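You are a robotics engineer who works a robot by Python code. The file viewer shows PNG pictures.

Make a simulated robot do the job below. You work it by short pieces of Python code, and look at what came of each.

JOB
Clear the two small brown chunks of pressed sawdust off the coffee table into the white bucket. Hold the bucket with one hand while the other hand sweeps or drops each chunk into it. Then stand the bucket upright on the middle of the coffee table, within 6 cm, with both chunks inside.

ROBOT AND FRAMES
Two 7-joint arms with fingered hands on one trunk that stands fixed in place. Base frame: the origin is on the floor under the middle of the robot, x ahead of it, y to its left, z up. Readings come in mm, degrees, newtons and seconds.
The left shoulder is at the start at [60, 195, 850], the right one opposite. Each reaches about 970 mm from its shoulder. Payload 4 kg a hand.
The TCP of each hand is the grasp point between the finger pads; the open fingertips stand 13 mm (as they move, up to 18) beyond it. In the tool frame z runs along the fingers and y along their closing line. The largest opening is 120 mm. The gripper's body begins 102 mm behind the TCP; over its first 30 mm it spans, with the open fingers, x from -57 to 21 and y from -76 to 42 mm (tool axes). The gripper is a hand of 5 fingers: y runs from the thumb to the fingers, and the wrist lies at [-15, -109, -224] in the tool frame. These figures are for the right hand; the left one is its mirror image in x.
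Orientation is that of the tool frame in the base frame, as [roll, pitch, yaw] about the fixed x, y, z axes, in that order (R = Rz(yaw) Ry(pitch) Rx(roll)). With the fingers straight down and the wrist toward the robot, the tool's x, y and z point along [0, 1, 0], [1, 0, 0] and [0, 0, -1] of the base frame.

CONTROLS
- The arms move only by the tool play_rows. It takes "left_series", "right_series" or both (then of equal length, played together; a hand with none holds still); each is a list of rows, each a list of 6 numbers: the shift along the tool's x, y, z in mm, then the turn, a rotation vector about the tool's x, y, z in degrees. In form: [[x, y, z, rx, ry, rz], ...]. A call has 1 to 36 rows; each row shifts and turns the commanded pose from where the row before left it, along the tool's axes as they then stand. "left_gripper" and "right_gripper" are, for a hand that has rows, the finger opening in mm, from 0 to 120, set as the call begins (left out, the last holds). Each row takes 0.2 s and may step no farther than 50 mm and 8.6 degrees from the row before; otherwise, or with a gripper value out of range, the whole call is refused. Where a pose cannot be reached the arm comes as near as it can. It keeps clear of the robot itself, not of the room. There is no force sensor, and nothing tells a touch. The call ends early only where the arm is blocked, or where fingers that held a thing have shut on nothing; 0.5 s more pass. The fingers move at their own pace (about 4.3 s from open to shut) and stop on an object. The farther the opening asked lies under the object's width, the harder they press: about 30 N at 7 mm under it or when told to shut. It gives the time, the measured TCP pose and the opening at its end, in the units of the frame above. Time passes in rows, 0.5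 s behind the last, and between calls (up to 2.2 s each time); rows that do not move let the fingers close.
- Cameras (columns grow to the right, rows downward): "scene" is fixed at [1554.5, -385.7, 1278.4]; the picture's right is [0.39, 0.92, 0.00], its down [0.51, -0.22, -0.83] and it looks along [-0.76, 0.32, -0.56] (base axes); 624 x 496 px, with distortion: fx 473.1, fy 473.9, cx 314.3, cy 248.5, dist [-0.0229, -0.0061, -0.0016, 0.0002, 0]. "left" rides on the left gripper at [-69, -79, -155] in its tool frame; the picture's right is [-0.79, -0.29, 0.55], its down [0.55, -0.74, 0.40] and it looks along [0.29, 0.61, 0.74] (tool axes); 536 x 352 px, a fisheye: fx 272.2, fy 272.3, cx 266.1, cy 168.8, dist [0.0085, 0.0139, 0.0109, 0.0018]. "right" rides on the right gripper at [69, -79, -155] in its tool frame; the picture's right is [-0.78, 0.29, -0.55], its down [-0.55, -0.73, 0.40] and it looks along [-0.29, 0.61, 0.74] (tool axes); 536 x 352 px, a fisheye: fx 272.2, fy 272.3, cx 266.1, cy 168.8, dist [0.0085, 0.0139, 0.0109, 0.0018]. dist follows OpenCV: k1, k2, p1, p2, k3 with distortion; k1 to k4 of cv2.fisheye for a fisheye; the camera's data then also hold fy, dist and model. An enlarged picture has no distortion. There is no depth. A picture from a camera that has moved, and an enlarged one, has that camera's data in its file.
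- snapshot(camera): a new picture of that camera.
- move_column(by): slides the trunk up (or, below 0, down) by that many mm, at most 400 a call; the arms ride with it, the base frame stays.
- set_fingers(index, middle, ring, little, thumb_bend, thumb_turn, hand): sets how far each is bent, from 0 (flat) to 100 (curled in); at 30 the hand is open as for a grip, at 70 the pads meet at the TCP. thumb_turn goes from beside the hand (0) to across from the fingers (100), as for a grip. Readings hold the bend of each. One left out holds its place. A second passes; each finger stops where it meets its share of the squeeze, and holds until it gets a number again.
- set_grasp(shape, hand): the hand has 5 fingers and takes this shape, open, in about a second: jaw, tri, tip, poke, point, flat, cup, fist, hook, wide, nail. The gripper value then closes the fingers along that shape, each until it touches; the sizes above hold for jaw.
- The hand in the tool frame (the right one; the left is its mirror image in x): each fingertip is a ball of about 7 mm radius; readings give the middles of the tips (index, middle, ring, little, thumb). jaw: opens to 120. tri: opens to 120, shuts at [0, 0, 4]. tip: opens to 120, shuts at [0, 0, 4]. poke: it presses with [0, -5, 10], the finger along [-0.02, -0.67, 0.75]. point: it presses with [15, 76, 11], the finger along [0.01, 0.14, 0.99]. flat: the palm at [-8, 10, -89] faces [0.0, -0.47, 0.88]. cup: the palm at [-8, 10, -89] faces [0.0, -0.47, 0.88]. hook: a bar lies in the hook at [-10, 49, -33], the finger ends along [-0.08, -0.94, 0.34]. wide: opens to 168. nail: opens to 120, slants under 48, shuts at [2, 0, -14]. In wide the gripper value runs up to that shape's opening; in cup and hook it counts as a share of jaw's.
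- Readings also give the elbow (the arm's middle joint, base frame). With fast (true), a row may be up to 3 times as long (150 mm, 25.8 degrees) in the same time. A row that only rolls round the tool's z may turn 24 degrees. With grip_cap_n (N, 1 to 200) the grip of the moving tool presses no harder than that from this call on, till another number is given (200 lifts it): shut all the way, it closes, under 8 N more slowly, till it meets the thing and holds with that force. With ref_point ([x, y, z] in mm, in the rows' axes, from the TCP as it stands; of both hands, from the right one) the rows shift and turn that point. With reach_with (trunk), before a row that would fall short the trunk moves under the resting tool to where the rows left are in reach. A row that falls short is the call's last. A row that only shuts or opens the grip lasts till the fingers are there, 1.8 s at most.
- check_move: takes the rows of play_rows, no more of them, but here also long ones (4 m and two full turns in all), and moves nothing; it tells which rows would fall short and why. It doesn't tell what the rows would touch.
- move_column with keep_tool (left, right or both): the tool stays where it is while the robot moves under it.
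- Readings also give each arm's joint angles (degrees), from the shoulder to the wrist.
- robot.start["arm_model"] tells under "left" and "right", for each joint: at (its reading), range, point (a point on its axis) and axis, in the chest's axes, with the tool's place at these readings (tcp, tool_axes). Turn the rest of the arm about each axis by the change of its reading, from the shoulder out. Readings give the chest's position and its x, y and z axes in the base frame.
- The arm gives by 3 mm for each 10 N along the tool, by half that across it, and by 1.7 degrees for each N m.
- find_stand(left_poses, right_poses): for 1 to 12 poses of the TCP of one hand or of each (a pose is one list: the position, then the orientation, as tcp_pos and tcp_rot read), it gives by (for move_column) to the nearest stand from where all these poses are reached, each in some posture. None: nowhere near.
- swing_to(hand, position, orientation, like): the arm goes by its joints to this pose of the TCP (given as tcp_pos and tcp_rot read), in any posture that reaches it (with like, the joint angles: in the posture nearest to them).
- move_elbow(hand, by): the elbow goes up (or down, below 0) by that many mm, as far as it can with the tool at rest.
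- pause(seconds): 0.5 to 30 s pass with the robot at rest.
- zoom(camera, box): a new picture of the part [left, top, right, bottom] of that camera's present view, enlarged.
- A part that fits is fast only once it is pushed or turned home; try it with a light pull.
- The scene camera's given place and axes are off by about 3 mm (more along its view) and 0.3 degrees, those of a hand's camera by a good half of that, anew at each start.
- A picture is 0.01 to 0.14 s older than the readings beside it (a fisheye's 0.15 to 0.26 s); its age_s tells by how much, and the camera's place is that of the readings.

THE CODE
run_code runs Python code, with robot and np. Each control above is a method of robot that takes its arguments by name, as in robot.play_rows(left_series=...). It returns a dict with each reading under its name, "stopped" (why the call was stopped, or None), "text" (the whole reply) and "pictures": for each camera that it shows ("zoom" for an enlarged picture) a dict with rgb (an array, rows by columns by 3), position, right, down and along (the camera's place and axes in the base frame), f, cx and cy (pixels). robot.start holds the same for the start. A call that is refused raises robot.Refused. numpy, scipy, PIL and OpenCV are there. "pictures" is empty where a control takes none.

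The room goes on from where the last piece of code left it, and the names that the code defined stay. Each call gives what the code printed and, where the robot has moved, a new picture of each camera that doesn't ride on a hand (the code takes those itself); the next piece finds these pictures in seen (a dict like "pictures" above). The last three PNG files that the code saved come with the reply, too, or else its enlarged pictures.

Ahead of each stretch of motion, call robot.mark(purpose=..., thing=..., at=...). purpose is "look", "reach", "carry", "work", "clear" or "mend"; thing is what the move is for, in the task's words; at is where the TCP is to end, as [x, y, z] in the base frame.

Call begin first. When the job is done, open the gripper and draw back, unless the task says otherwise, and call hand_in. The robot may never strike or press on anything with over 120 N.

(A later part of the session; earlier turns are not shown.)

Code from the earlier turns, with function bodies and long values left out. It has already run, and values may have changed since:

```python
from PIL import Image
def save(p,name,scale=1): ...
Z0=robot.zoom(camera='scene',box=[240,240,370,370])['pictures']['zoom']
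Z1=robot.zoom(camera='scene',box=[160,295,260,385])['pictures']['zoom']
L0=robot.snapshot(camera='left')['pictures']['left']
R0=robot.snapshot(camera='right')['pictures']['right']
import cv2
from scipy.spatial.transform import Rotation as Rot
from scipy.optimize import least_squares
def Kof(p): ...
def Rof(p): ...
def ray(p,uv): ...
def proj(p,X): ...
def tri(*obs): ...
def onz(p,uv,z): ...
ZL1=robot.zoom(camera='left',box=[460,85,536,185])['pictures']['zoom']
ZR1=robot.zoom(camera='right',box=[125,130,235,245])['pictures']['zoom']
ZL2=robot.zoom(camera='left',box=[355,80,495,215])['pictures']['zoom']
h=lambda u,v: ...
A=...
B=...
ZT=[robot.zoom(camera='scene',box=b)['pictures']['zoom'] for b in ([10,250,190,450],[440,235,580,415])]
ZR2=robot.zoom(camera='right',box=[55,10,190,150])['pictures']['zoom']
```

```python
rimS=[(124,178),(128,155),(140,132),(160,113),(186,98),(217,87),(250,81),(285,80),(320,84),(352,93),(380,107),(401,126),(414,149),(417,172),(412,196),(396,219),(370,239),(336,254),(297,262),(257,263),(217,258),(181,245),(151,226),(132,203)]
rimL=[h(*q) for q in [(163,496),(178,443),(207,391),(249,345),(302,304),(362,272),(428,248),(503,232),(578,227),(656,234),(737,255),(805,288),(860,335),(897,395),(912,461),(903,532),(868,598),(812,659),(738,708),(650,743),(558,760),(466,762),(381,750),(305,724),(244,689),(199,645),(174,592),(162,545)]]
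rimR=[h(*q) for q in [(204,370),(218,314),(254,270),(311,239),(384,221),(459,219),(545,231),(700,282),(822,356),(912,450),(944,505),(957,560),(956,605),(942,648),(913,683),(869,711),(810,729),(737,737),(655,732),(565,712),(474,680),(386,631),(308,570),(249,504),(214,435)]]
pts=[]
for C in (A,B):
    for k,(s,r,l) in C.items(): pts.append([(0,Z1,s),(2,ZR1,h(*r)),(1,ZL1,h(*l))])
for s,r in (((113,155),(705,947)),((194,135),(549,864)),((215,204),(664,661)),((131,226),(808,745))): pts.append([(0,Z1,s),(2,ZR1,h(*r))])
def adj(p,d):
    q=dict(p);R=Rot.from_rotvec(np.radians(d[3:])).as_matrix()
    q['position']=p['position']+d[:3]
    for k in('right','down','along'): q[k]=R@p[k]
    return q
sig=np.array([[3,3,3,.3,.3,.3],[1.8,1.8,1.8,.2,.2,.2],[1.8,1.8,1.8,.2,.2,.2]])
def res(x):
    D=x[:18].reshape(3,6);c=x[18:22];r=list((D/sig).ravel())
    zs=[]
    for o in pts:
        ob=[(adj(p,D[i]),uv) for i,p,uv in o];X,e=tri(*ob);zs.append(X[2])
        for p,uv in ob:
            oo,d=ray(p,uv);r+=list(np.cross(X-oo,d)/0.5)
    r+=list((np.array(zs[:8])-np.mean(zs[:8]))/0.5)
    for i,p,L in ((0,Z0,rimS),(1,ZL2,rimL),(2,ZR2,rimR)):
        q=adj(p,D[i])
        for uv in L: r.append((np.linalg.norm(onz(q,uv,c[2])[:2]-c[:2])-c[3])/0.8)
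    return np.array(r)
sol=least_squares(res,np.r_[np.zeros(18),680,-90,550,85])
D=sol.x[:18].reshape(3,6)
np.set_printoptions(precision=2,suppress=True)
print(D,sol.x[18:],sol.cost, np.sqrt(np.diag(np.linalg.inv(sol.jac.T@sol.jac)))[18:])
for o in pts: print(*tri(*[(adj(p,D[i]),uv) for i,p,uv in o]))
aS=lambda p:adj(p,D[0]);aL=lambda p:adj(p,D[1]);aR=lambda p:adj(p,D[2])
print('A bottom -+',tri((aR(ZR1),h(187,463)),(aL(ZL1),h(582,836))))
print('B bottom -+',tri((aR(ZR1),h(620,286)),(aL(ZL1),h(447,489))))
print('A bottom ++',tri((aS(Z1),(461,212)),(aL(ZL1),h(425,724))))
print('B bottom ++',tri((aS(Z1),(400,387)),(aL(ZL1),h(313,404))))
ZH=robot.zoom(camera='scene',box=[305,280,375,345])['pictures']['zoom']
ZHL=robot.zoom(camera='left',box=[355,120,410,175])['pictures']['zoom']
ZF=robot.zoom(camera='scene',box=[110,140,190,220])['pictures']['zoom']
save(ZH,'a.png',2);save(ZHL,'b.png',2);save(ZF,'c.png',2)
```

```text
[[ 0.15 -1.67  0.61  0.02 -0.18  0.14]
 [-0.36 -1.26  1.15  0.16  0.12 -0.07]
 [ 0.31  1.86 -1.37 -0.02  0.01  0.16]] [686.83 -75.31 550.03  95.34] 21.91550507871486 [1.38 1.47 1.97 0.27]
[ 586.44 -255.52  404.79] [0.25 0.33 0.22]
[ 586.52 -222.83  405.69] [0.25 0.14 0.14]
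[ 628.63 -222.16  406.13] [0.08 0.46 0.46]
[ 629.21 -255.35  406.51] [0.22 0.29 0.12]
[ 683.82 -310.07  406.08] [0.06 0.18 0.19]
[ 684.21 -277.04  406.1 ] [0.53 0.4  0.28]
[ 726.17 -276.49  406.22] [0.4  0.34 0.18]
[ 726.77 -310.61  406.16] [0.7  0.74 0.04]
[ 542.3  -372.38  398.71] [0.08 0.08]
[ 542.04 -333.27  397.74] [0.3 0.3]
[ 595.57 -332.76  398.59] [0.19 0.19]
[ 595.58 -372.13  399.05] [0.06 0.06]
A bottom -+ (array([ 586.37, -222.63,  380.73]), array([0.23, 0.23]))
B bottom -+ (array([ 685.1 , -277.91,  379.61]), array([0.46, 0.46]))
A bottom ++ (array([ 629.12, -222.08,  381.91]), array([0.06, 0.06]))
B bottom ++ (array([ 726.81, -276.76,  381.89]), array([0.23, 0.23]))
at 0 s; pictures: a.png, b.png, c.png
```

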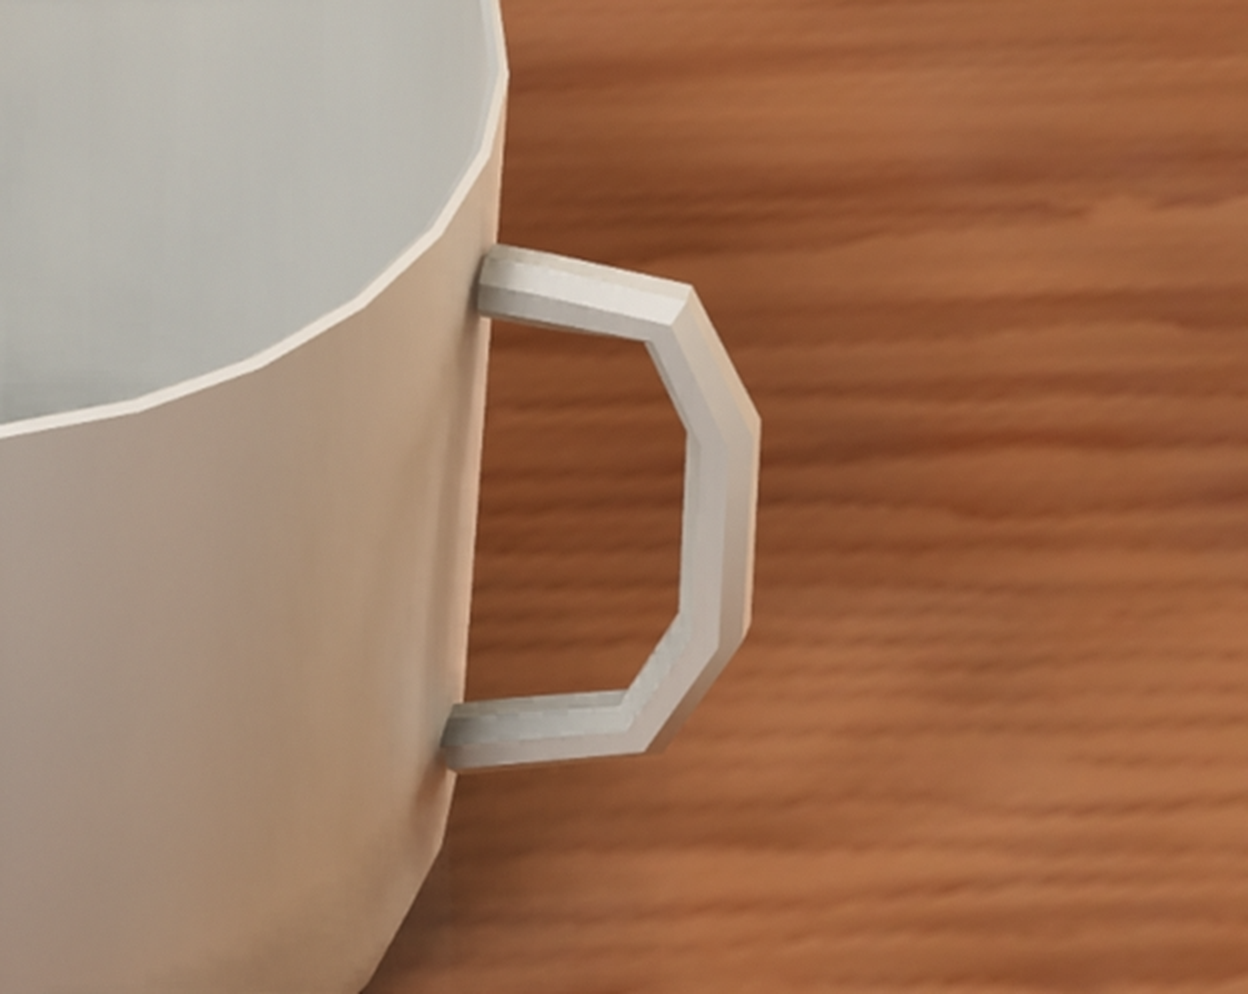

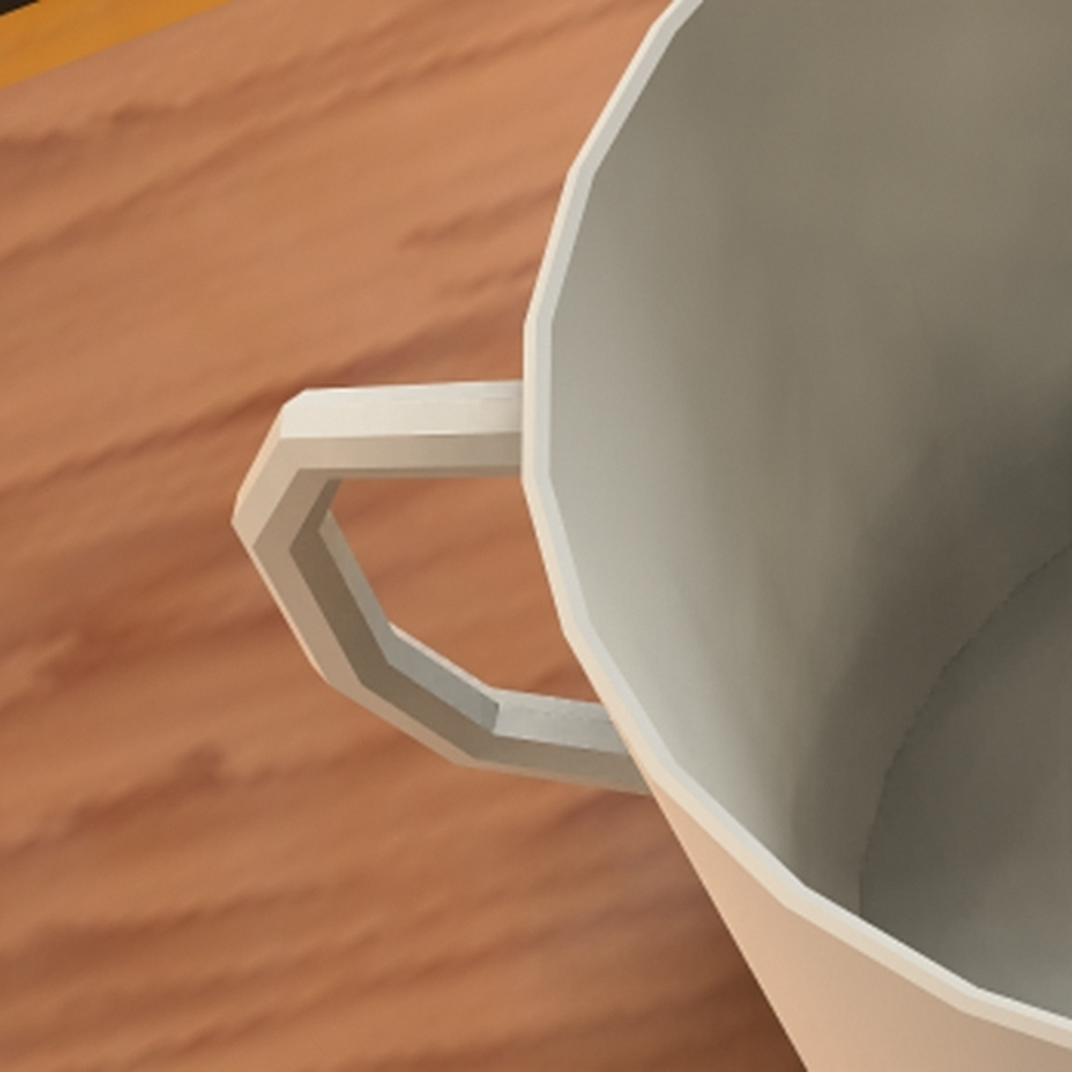

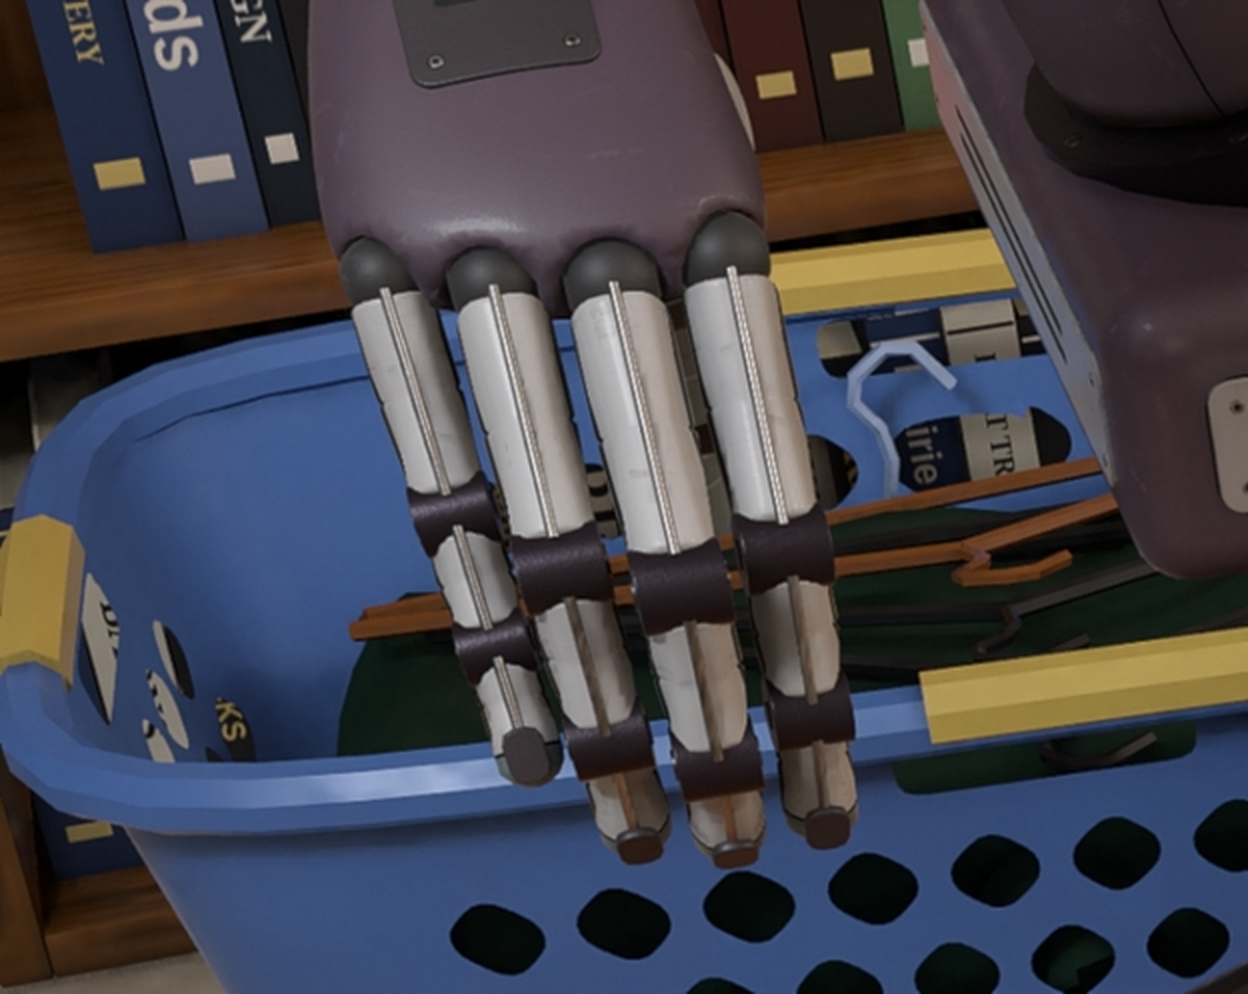

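```python
ZTAB=381.
BC=sol.x[18:20]
HP=[]
for s,l in (((668,314),(312,434)),((724,426),(279,526)),((715,635),(358,657)),((640,721),(482,728))):
    X,e=tri((aS(ZH),h(*s)),(aL(ZHL),h(*l)));HP.append(X);d=X[:2]-BC
    print(X,e,np.linalg.norm(d),np.degrees(np.arctan2(d[1],d[0])))
print('thick',np.linalg.norm(HP[1]-ZH['position'])*72/2/ZH['f'])
# table
pl=[(528,168),(376,304),(297,419),(230,580),(228,780)]
pr=[(430,183),(597,314),(687,426),(771,590),(795,800)]
PL=np.array([onz(aS(ZT[0]),h(*q),ZTAB) for q in pl]);PR=np.array([onz(aS(ZT[1]),h(*q),ZTAB) for q in pr])
print(PL,PR,(PL+PR[::-1])/2,sep='\n')
c1=onz(aS(ZT[0]),h(222,822),ZTAB);c2=onz(aS(ZT[1]),h(806,841),ZTAB)
f1=onz(aS(ZT[0]),h(560,149),ZTAB);f2=onz(aS(ZT[1]),h(400,164),ZTAB)
print(c1,c2,f1,f2,(c1+c2+f1+f2)/4)
print(np.degrees(np.arctan2(*(c2-c1)[1::-1])))
ZF2=robot.zoom(camera='scene',box=[300,20,420,170])['pictures']['zoom']
save(ZF2,'a.png',2)
```

```text
[765.86  21.36 525.17] [0.54 0.54] 124.86062878989739 50.734562926393764
[770.76  29.77 502.58] [0.39 0.39] 134.48428442741826 51.38605216630988
[772.34  29.01 458.5 ] [0.12 0.12] 134.88591371335073 50.66339174096844
[764.46  19.89 435.59] [0.11 0.11] 122.84240795413073 50.80852288434771
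thick 11.760708214914244
[[ 263.57 -548.23  381.  ]
 [ 364.03 -634.54  381.  ]
 [ 448.64 -673.46  381.  ]
 [ 560.36 -700.7   381.  ]
 [ 692.27 -694.83  381.  ]]
[[ 637.14  558.47  381.  ]
 [ 769.78  564.9   381.  ]
 [ 859.56  544.56  381.  ]
 [ 966.18  497.26  381.  ]
 [1067.92  411.98  381.  ]]
[[665.74 -68.12 381.  ]
 [665.1  -68.64 381.  ]
 [654.1  -64.45 381.  ]
 [665.07 -67.9  381.  ]
 [664.71 -68.18 381.  ]]
[ 716.2  -696.06  381.  ] [1086.85  399.51  381.  ] [ 250.88 -528.82  381.  ] [615.02 554.31 381.  ] [667.24 -67.77 381.  ]
71.30836201214498
at 0 s; pictures: a.png
```

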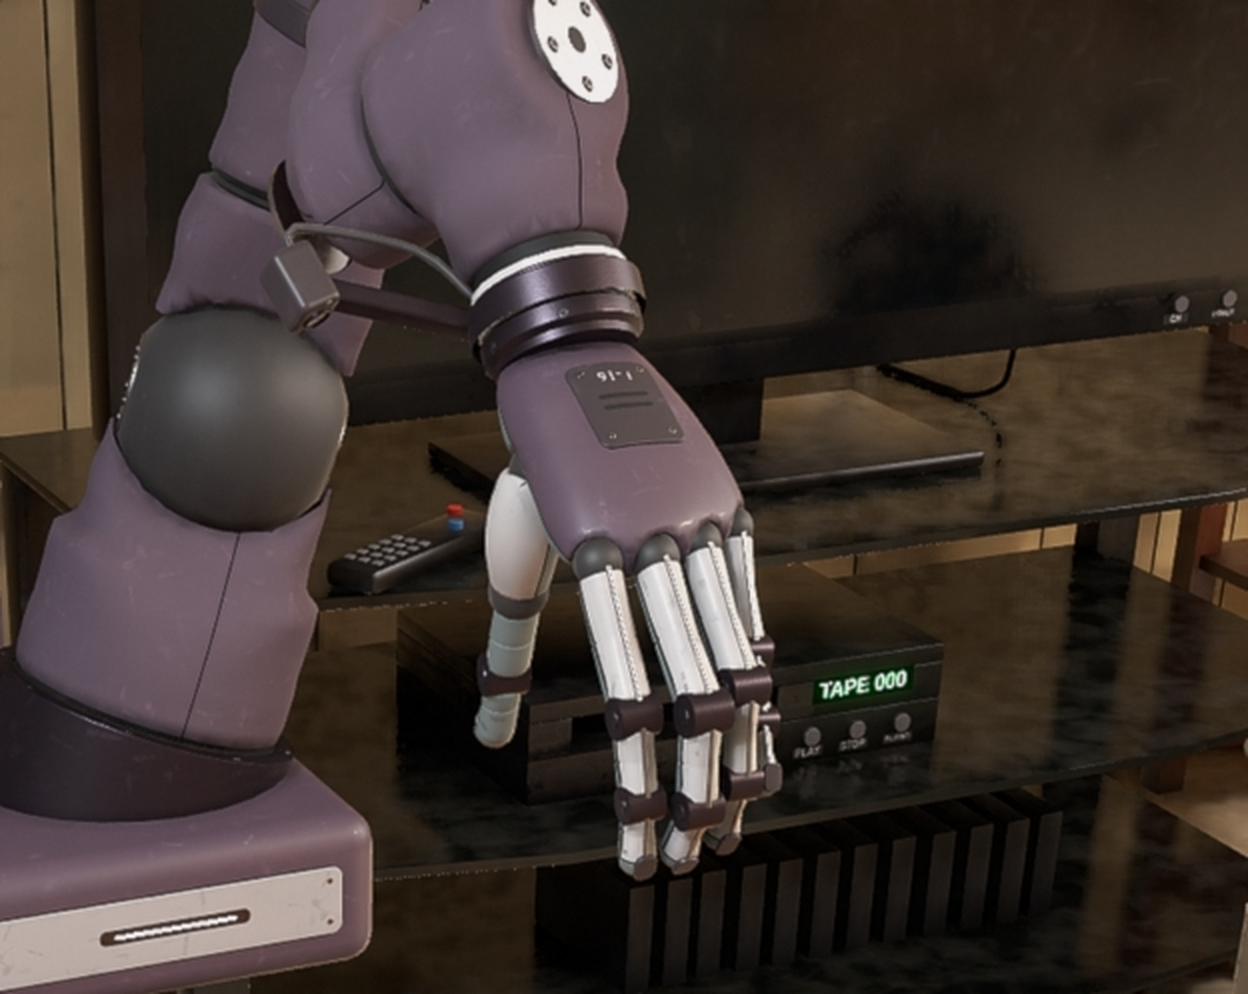

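```python
def Rm(rpy): return Rot.from_euler('xyz',rpy,degrees=True).as_matrix()
def rpy(R): return Rot.from_matrix(R).as_euler('xyz',degrees=True)
st=robot.start
def pose(s,hand): return np.array(s[hand+'_tcp_pos'],float),Rm(s[hand+'_tcp_rot'])
pL,RL=pose(st,'left')
for nm,s,l in (('mcp',(598,560),(368,245)),('pip',(634,715),(452,258)),('dip',(640,805),(493,292)),('tip',(637,860),(520,320)),('th ip',(505,675),(590,628)),('th tip',(494,728),(630,655)),('th mcp',(518,598),(495,565))):
    X,e=tri((aS(ZF2),h(*s)),(aL(L0),h(*l)));print(nm,RL.T@(X-pL),e)
def overlay(p,curves,name,scale=2):
    im=cv2.resize(np.ascontiguousarray(p['rgb']).astype('uint8'),None,fx=scale,fy=scale,interpolation=cv2.INTER_CUBIC)
    for c in curves:
        for u in proj(p,c): cv2.circle(im,(int(round((u[0]+.5)*scale-.5)),int(round((u[1]+.5)*scale-.5))),2,(0,255,0),-1)
    Image.fromarray(im).save(name)
th=np.linspace(0,2*np.pi,90)
circ=lambda c,r,z:np.c_[c[0]+r*np.cos(th),c[1]+r*np.sin(th),np.full_like(th,z)]
overlay(aS(Z0),[circ(BC,95.3,550),circ(BC,95.3,490),circ(BC,95.3,410),circ(BC,75,381)],'a.png')
overlay(aR(ZR2),[circ(BC,95.3,550),circ(BC,95.3,490),circ(BC,95.3,410),circ(BC,75,381)],'b.png')
def rimpose(phi,alpha,depth,off=8,r=93):
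    u=np.array([np.cos(np.radians(phi)),np.sin(np.radians(phi)),0]);a=np.radians(alpha);Z=np.array([0,0,1.])
    z=-Z*np.cos(a)-u*np.sin(a);y=-u*np.cos(a)+Z*np.sin(a);x=np.cross(y,z)
    R=np.c_[x,y,z]
    p=np.r_[BC,550-depth]+u*np.sqrt(r*r-off*off)-x*off-z*4
    return p,R
RD=np.array([[0,1,0],[1,0,0],[0,0,-1.]])
for phi in (110,125,140):
    p,R=rimpose(phi,25,62)
    print(phi,p,rpy(R),robot.find_stand(left_poses=[list(p)+list(rpy(R))],right_poses=[[705,-293,394,180,0,90],[608,-239,394,180,0,90],[690,-110,640,180,0,110]])['text'])
```

```text
mcp [-11.69  29.02 -93.2 ] [1.82 1.82]
pip [ -9.88  60.29 -47.78] [0.79 0.79]
dip [ -7.31  66.09 -16.84] [0.41 0.41]
tip [-5.69 64.76  4.44] [1.13 1.13]
th ip [ -1.75 -60.76 -22.66] [0.53 0.53]
th tip [  0.01 -70.38   1.68] [0.5 0.5]
th mcp [ -4.14 -45.29 -58.37] [0.47 0.47]
110 [647.05  10.61 491.63] [155.   0.  20.] by: -100.0
125 [626.17  -2.62 491.63] [155.   0.  35.] by: -100.0
140 [609.42 -20.8  491.63] [155.   0.  50.] by: -100.0
at 0 s; pictures: scene, a.png, b.png
```

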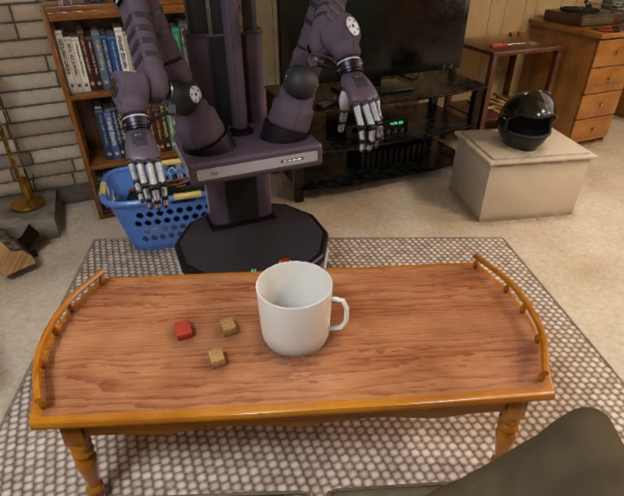

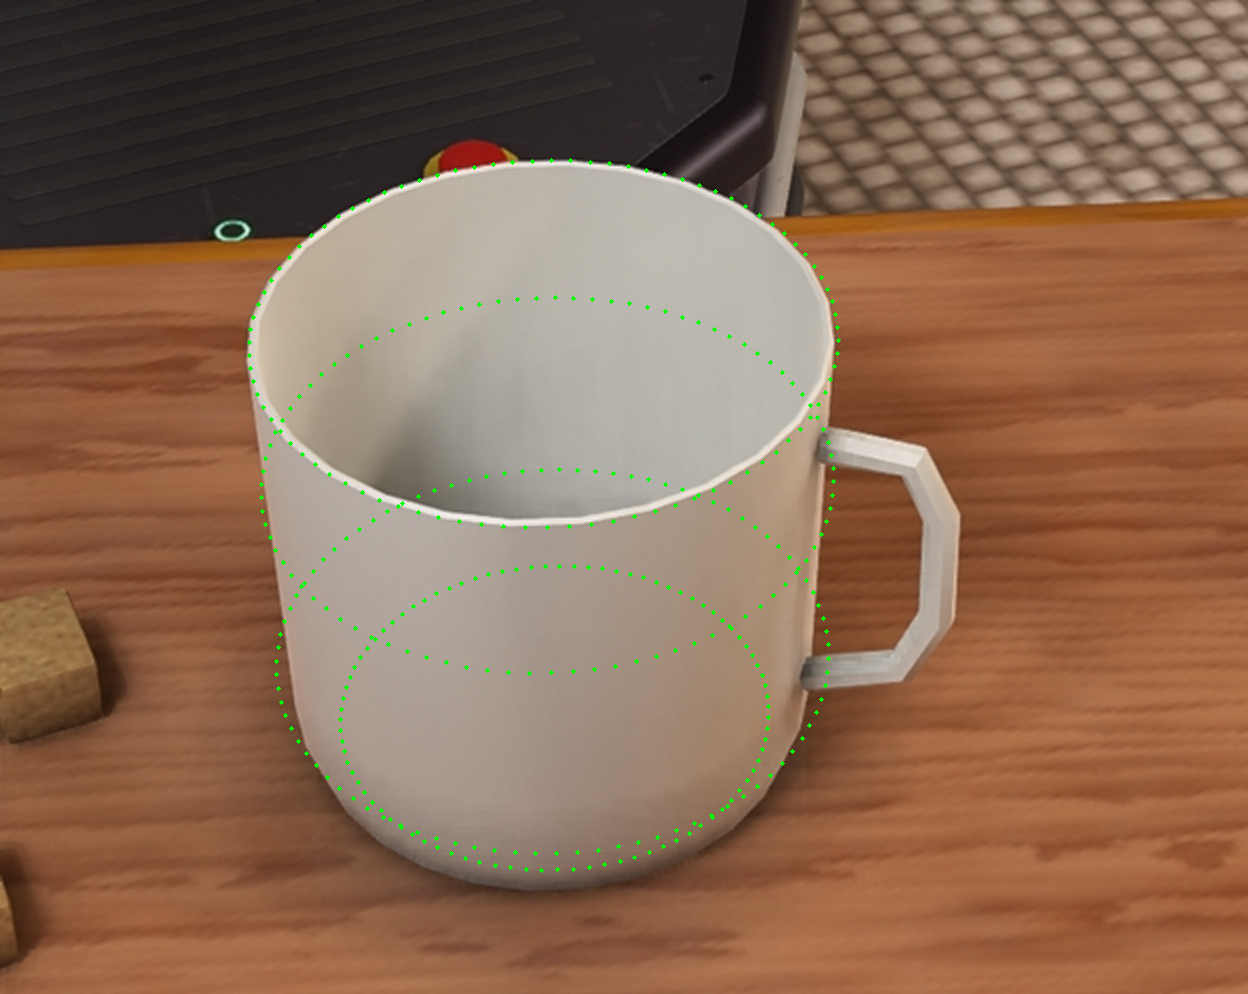

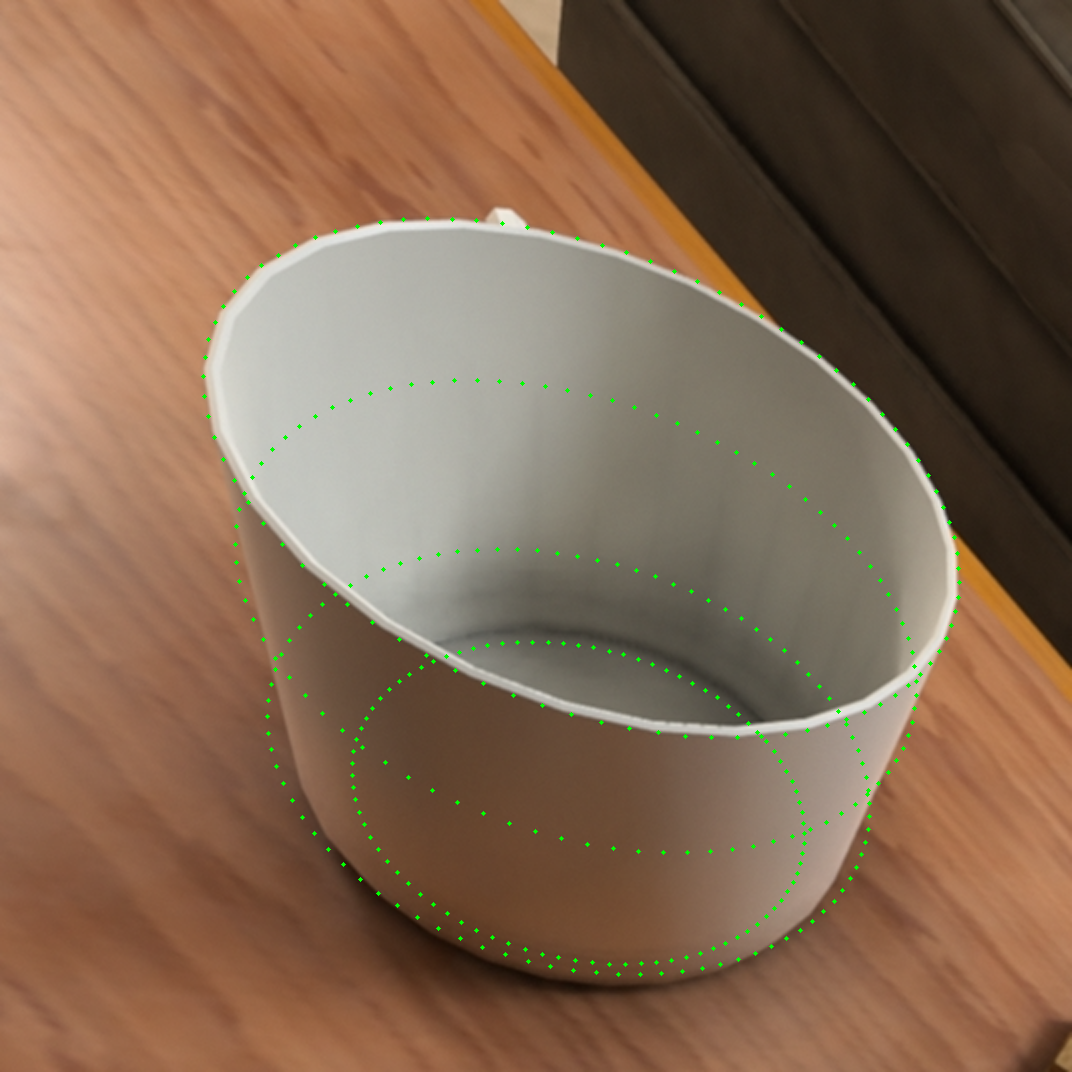

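```python
AM=robot.start['arm_model']
def fk(hand,q):
    m=AM[hand];T=np.eye(4);el=None
    for i in range(7):
        a=np.array(m['axis'][i]);a=a/np.linalg.norm(a);pt=np.array(m['point'][i])
        if i==3: el=T[:3,:3]@pt+T[:3,3]
        R=Rot.from_rotvec(a*np.radians(q[i]-m['at'][i])).as_matrix();M=np.eye(4);M[:3,:3]=R;M[:3,3]=pt-R@pt;T=T@M
    return T[:3,:3]@np.array(m['tcp'])+T[:3,3],T[:3,:3]@np.array(m['tool_axes']).T,el
def ik(hand,p,R,cz,q0=None):
    m=AM[hand];rg=np.array(m['range']);q0=np.array(m['at']) if q0 is None else q0
    def f(q):
        pp,RR,_=fk(hand,q)
        return np.r_[pp+[0,0,cz]-p,Rot.from_matrix(RR@R.T).as_rotvec()*300,(q-q0)*0.01,((q-rg.mean(1))/(rg[:,1]-rg[:,0])*2)**4*1.0]
    s=least_squares(f,q0,bounds=(rg[:,0],rg[:,1]));return s.x,np.linalg.norm(s.fun[:6]),fk(hand,s.x)[2]+[0,0,cz]
np.set_printoptions(precision=1,suppress=True,linewidth=160)
for dz in (-100,-150,-200):
    print(dz)
    for phi in (115,130):
        p,R=rimpose(phi,20,58,r=91);print(' L',phi,*ik('left',p,R,855+dz))
    for p,yw in (([608,-239,394],90),([705,-293,394],90),([680,-105,600],90),([680,-105,600],120),([680,-105,510],120)):
        print(' R',p,yw,*ik('right',np.array(p),Rm([180,0,yw]),855+dz))
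```

```text
-100
 L 115 [  3.   48.9   3.1 108.7 -88.1 -30.1  23.6] 0.002710000863817319 [348.9 276.9 937. ]
 L 130 [-16.5  46.8  -8.7 118.  -44.5 -33.8   4.2] 0.0047036320723469315 [331.  198.3 977.4]
 R [608, -239, 394] 90 [-15.7  53.7 -24.6 111.2   2.1 -19.   -1.8] 0.00636861780654966 [ 356.1 -192.9  943.7]
 R [705, -293, 394] 90 [  46.3   64.6   38.9   96.7 -129.8   31.4   77. ] 0.010913388970909132 [ 304.7 -446.3  791.5]
 R [680, -105, 600] 90 [  9.   37.1  24.4 109.5 -96.7  34.1  84.8] 0.006489977549556643 [ 298.2 -304.5  987.5]
 R [680, -105, 600] 120 [ 10.9  36.6  25.3 104.4 -62.9  19.4  26.5] 0.0023021383540542555 [ 295.2 -311.5  987.1]
 R [680, -105, 510] 120 [  21.4   47.9   29.2  106.5 -101.1   17.4   54. ] 0.010418943184397522 [ 329.3 -348.1  920.3]
-150
 L 115 [  0.1  43.1   0.9 110.  -93.6 -31.   32.3] 0.003094314244952827 [327.3 274.2 917.9]
 L 130 [-17.3  40.   -7.7 119.8 -48.3 -29.2   9.1] 0.004661637169708878 [303.7 212.5 956.1]
 R [608, -239, 394] 90 [-21.7  48.  -29.4 114.5  -1.9 -15.1   3.4] 0.006756795273810738 [ 329.3 -184.6  929.4]
 R [705, -293, 394] 90 [  43.    56.3   36.6  100.1 -122.3   29.1   76.6] 0.010337606712756173 [ 300.9 -435.8  794.1]
 R [680, -105, 600] 90 [  4.3  32.3  22.7 107.4 -83.8  34.8  75.1] 0.0047504358104686565 [ 276.8 -291.8  962.4]
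 R [680, -105, 600] 120 [ 13.9  34.1  33.1 101.5 -56.1  27.   20.2] 0.0027894097849717977 [ 280.7 -320.   946.7]
 R [680, -105, 510] 120 [  5.2  38.9  14.9 105.7 -67.6  11.7  32.4] 0.005096469021866342 [ 308.3 -292.5  932.4]
-200
 L 115 [ -3.9  37.9  -2.8 110.  -99.5 -33.1  41.9] 0.003801899007045166 [304.5 268.2 895.1]
 L 130 [-16.9  33.6  -5.5 120.6 -54.1 -24.   15.6] 0.004417535997017237 [276.1 230.2 928.1]
 R [608, -239, 394] 90 [  52.1   46.8   46.8  123.7 -130.5   39.2   89.5] 0.010672400028120286 [ 249.2 -458.   791.4]
 R [705, -293, 394] 90 [  37.7   47.6   32.   102.2 -112.6   25.4   74.5] 0.010054468227598909 [ 294.1 -414.7  797.8]
 R [680, -105, 600] 90 [  2.9  29.2  25.  103.7 -73.6  38.9  65.8] 0.003498936819996044 [ 260.8 -288.5  926.1]
 R [680, -105, 600] 120 [ 15.2  31.9  38.6  97.5 -50.7  34.   15.5] 0.0035555067097682806 [ 269.  -322.1  905.7]
 R [680, -105, 510] 120 [ 11.7  36.1  27.1 103.9 -61.4  21.   25.1] 0.002267274833188979 [ 292.1 -314.   889. ]
at 0 s; pictures: none, as the robot has not moved
```

```python
from scipy.spatial.transform import Slerp
from scipy.special import comb
def ease(n): 
    t=np.linspace(0,1,n+1);return 0.75*(0.5-0.5*np.cos(np.pi*t))+0.25*t
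def bez(P,R0_,R1_,n,rot=(0,1)):
    P=np.array(P,float);k=len(P)-1;t=np.linspace(0,1,400)
    C=sum(comb(k,i)*((t**i*(1-t)**(k-i))[:,None])*P[i] for i in range(k+1))
    s=np.r_[0,np.cumsum(np.linalg.norm(np.diff(C,axis=0),axis=1))];s/=max(s[-1],1e-9)
    e=ease(n);pos=np.c_[[np.interp(e,s,C[:,j]) for j in range(3)]].T
    sl=Slerp([0,1],Rot.from_matrix([R0_,R1_]));w=np.clip((e-rot[0])/(rot[1]-rot[0]),0,1)
    return list(zip(pos,sl(w).as_matrix()))
def rows(path):
    return [[float(v) for v in np.r_[Ra.T@(pb-pa),np.degrees(Rot.from_matrix(Ra.T@Rb).as_rotvec())]] for (pa,Ra),(pb,Rb) in zip(path[:-1],path[1:])]
def show(s,hands=('left','right')):
    print('t',s['time'],'stopped',s['stopped'],'chest',s['chest position'])
    for hd in hands: print(hd,*[s[hd+'_'+k] for k in ('tcp_pos','tcp_rot','grip_width','shape','bend','fingertips','joint angles')],sep='\n   ')
GP,GR=rimpose(122,20,58,r=91)
CA=np.array([607.7,-239.0,393.5]);CB=np.array([705.2,-293.5,393.5])
robot.mark(purpose='reach',thing='white bucket',at=[float(v) for v in GP])
st=robot.move_column(by=-150);show(st)
pL,RL=pose(st,'left');pR,RR=pose(st,'right')
pathL=bez([pL,GP+[-10,20,170],GP+[0,0,100]],RL,GR,12)
pathR=bez([pR,CA+[-20,-10,150],CA+[0,2,75]],RR,RD,12)
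print(np.array(rows(pathL)))
print(robot.check_move(left_series=rows(pathL),right_series=rows(pathR))['text'])
```

```text
t 2.4 stopped None chest [1.3, -0.0, 705.1]
left
   [546.9, 140.0, 694.6]
   [-179.9, 0.1, 89.9]
   119.7
   jaw
   [30.0, 30.0, 30.0, 30.0, 30.0, 97.0]
   [[-5.8, 67.0, 5.1], [11.2, 67.2, 4.8], [27.2, 67.7, -0.8], [43.0, 69.3, -17.9], [0.4, -67.6, 1.5]]
   [-22.5, 4.1, -1.8, 126.9, -60.6, 32.3, 62.2]
right
   [448.4, -337.0, 593.9]
   [-179.9, -0.1, 90.0]
   119.8
   jaw
   [30.0, 30.0, 30.0, 30.0, 30.0, 97.0]
   [[6.2, 66.8, 5.6], [-11.0, 67.0, 5.3], [-27.8, 68.1, 0.6], [-43.1, 69.3, -17.9], [-0.1, -67.0, 2.0]]
   [45.9, -8.4, 31.8, 142.8, -41.2, 4.9, 20.4]
[[ -5.6   3.5   1.4  -0.6  -0.3   1.9]
 [ -9.5   6.3   2.7  -1.1  -0.6   3.3]
 [-12.5   9.3   4.4  -1.5  -0.8   4.6]
 [-14.1  12.2   6.6  -1.8  -1.    5.6]
 [-14.1  14.6   9.2  -2.   -1.1   6.4]
 [-12.6  16.   12.1  -2.2  -1.2   6.8]
 [ -9.8  15.6  14.8  -2.2  -1.2   6.8]
 [ -6.6  13.2  16.8  -2.   -1.1   6.4]
 [ -3.7   9.2  17.1  -1.8  -1.    5.6]
 [ -1.7   4.8  15.3  -1.5  -0.8   4.6]
 [ -0.6   1.5  11.6  -1.1  -0.6   3.3]
 [ -0.2   0.1   6.7  -0.6  -0.3   1.9]]
every row is in reach
left fingertips at the last pose, as now bent (base frame): [[660.0, -59.0, 612.0], [674.0, -50.0, 613.0], [688.0, -40.0, 618.0], [698.0, -28.0, 635.0], [598.0, 52.0, 569.0]]
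right fingertips at the last pose, as now bent (base frame): [[675.0, -230.0, 461.0], [675.0, -247.0, 461.0], [676.0, -264.0, 466.0], [677.0, -279.0, 484.0], [541.0, -236.0, 464.0]]
at 2 s; pictures: scene
```

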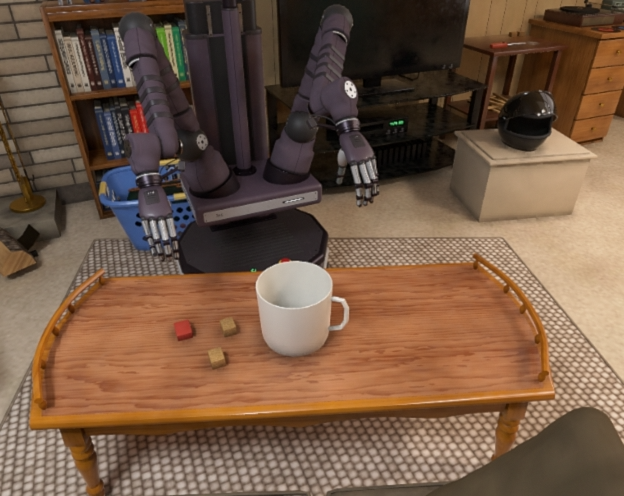

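```python
st=robot.play_rows(left_series=rows(pathL),left_gripper=44);show(st,['left'])
L1=robot.snapshot(camera='left')['pictures']['left']
R1=robot.snapshot(camera='right')['pictures']['right']
Zs=robot.zoom(camera='scene',box=[235,180,405,365])['pictures']['zoom']
def tips(s,hand):
    p,R=pose(s,hand);return np.array(s[hand+'_fingertips'])@R.T+p
T=tips(st,'left');print(T,np.linalg.norm(T[:,:2]-BC,axis=1))
overlay(L1,[circ(BC,95.3,550),T],'a.png');overlay(R1,[circ(BC,95.3,550),T],'b.png');overlay(aS(Zs),[circ(BC,95.3,550),T],'c.png')
```

```text
t 5.3 stopped None chest [1.7, 0.1, 705.5]
left
   [631.6, 0.1, 595.4]
   [160.2, -0.2, 32.0]
   43.3
   jaw
   [56.0, 56.0, 55.0, 55.0, 56.0, 100.0]
   [[-6.3, 29.4, 4.6], [11.8, 29.1, 3.6], [27.2, 29.7, -0.1], [41.5, 32.0, -15.5], [0.2, -29.7, 3.9]]
   [33.8, 42.7, 57.0, 115.0, -62.8, 9.2, 0.5]
[[641.7 -28.  601. ]
 [656.7 -17.9 601.9]
 [669.4  -9.2 605.6]
 [679.9   1.  621. ]
 [617.7  22.8 581.7]] [ 65.4  64.8  68.4  76.6 120. ]
at 5 s; pictures: scene, a.png, b.png, c.png
```

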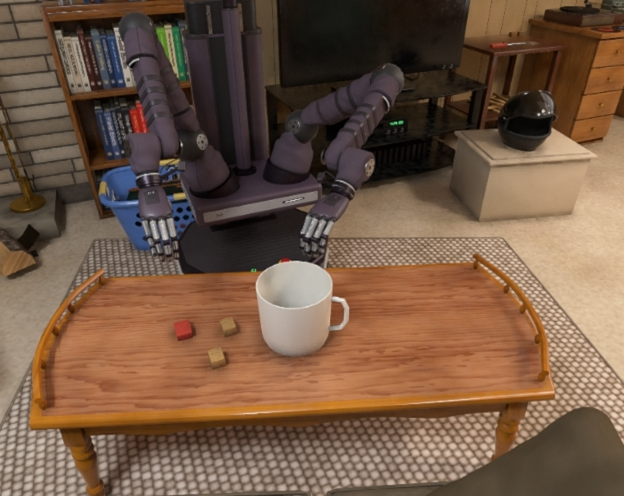

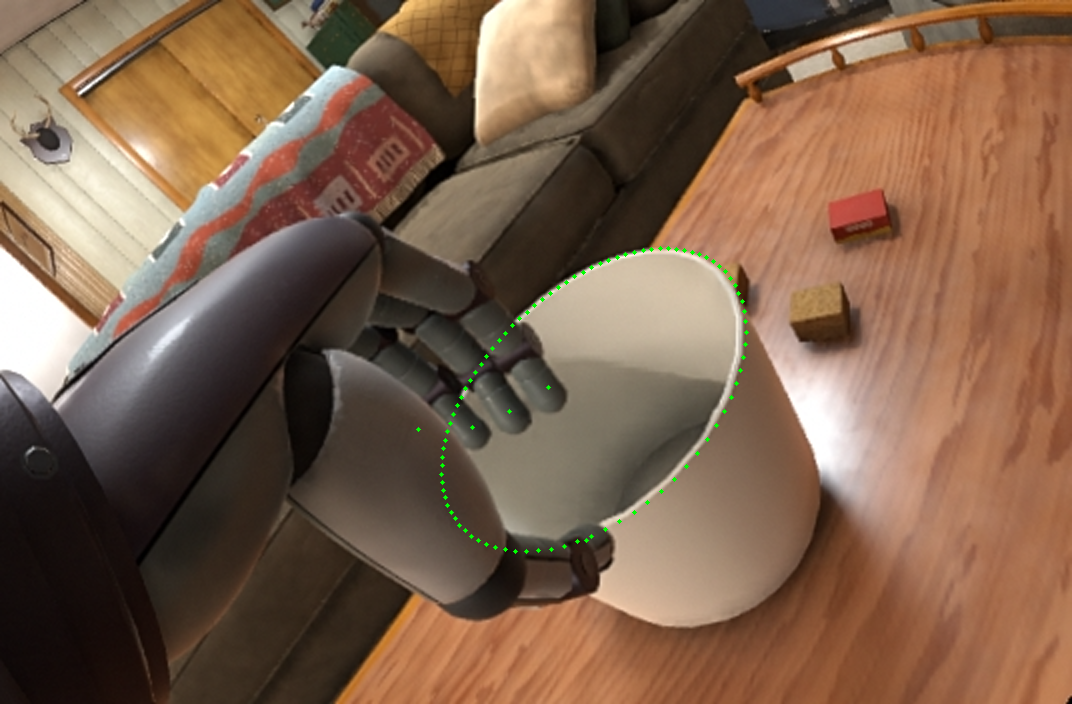

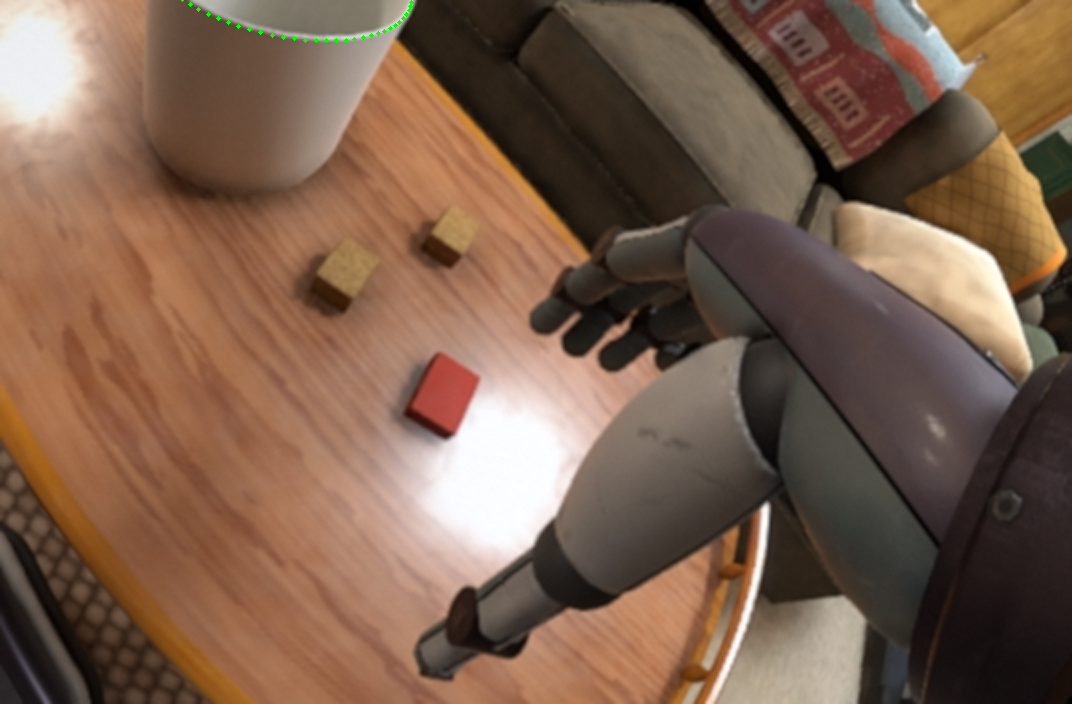

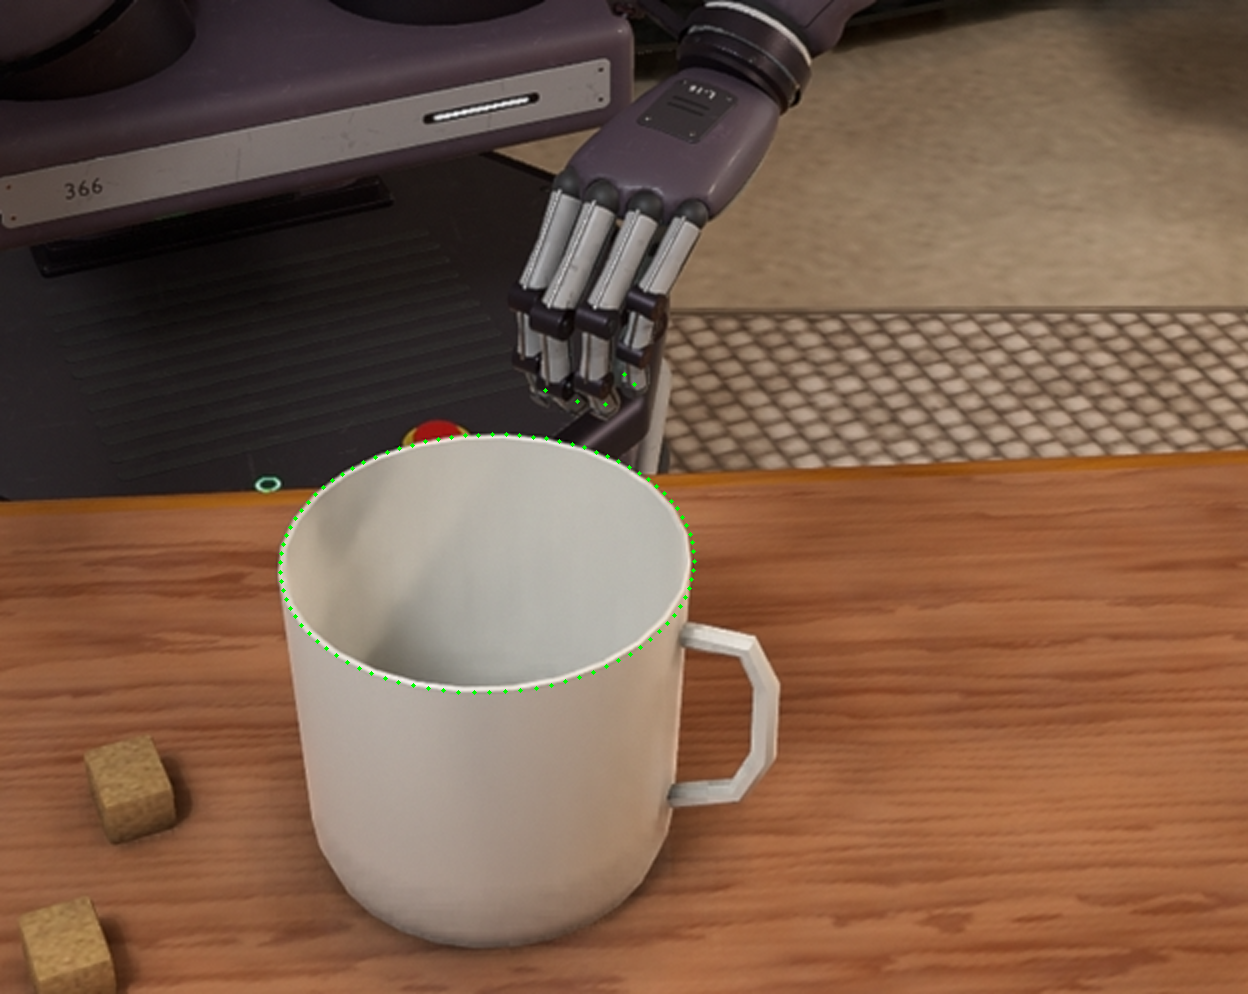

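```python
pL,RL=pose(st,'left')
for nm,s,l in (('mcp',(568,184),(368,245)),('pip',(526,298),(473,292)),('dip',(527,362),(520,347))):
    X,e=tri((aS(Zs),h(*s)),(L1,h(*l)));print(nm,RL.T@(X-pL),e)
GP,GR=rimpose(122,22,61,r=91)
path=bez([pL,GP],RL,GR,7)
robot.mark(purpose='reach',thing='white bucket',at=[float(v) for v in GP])
st=robot.play_rows(left_series=rows(path),left_gripper=32);show(st,['left'])
def look(extra=[]):
    global Lc,Rc,Zs
    Lc=robot.snapshot(camera='left')['pictures']['left']
    Rc=robot.snapshot(camera='right')['pictures']['right']
    Zs=robot.zoom(camera='scene',box=[170,190,400,380])['pictures']['zoom']
    overlay(Lc,extra,'a.png');overlay(Rc,extra,'b.png');overlay(aS(Zs),extra,'c.png')
T=tips(st,'left');print(T,np.linalg.norm(T[:,:2]-BC,axis=1))
look([circ(BC,95.3,550)])
```

```text
mcp [-16.8  25.4 -92.6] [1.5 1.5]
pip [-13.5  46.8 -40.7] [1.8 1.8]
dip [ -9.2  41.7 -10. ] [1.8 1.8]
t 7.4 stopped None chest [1.7, -0.0, 705.5]
left
   [631.1, -2.1, 492.2]
   [157.9, 0.0, 31.9]
   31.9
   jaw
   [60.0, 60.0, 59.0, 59.0, 59.0, 100.0]
   [[-5.7, 22.5, 4.9], [11.2, 22.4, 4.9], [26.4, 23.6, 0.3], [41.7, 25.8, -14.7], [0.5, -24.2, 3.4]]
   [20.8, 45.6, 32.7, 115.8, -58.5, -10.9, -6.0]
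[[638.3 -24.4 496.1]
 [652.5 -15.4 496.1]
 [665.1  -6.8 500.8]
 [676.2   4.3 515.5]
 [620.4  16.1 479.9]] [ 70.4  69.1  71.9  80.4 113. ]
at 7 s; pictures: scene, a.png, b.png, c.png
```

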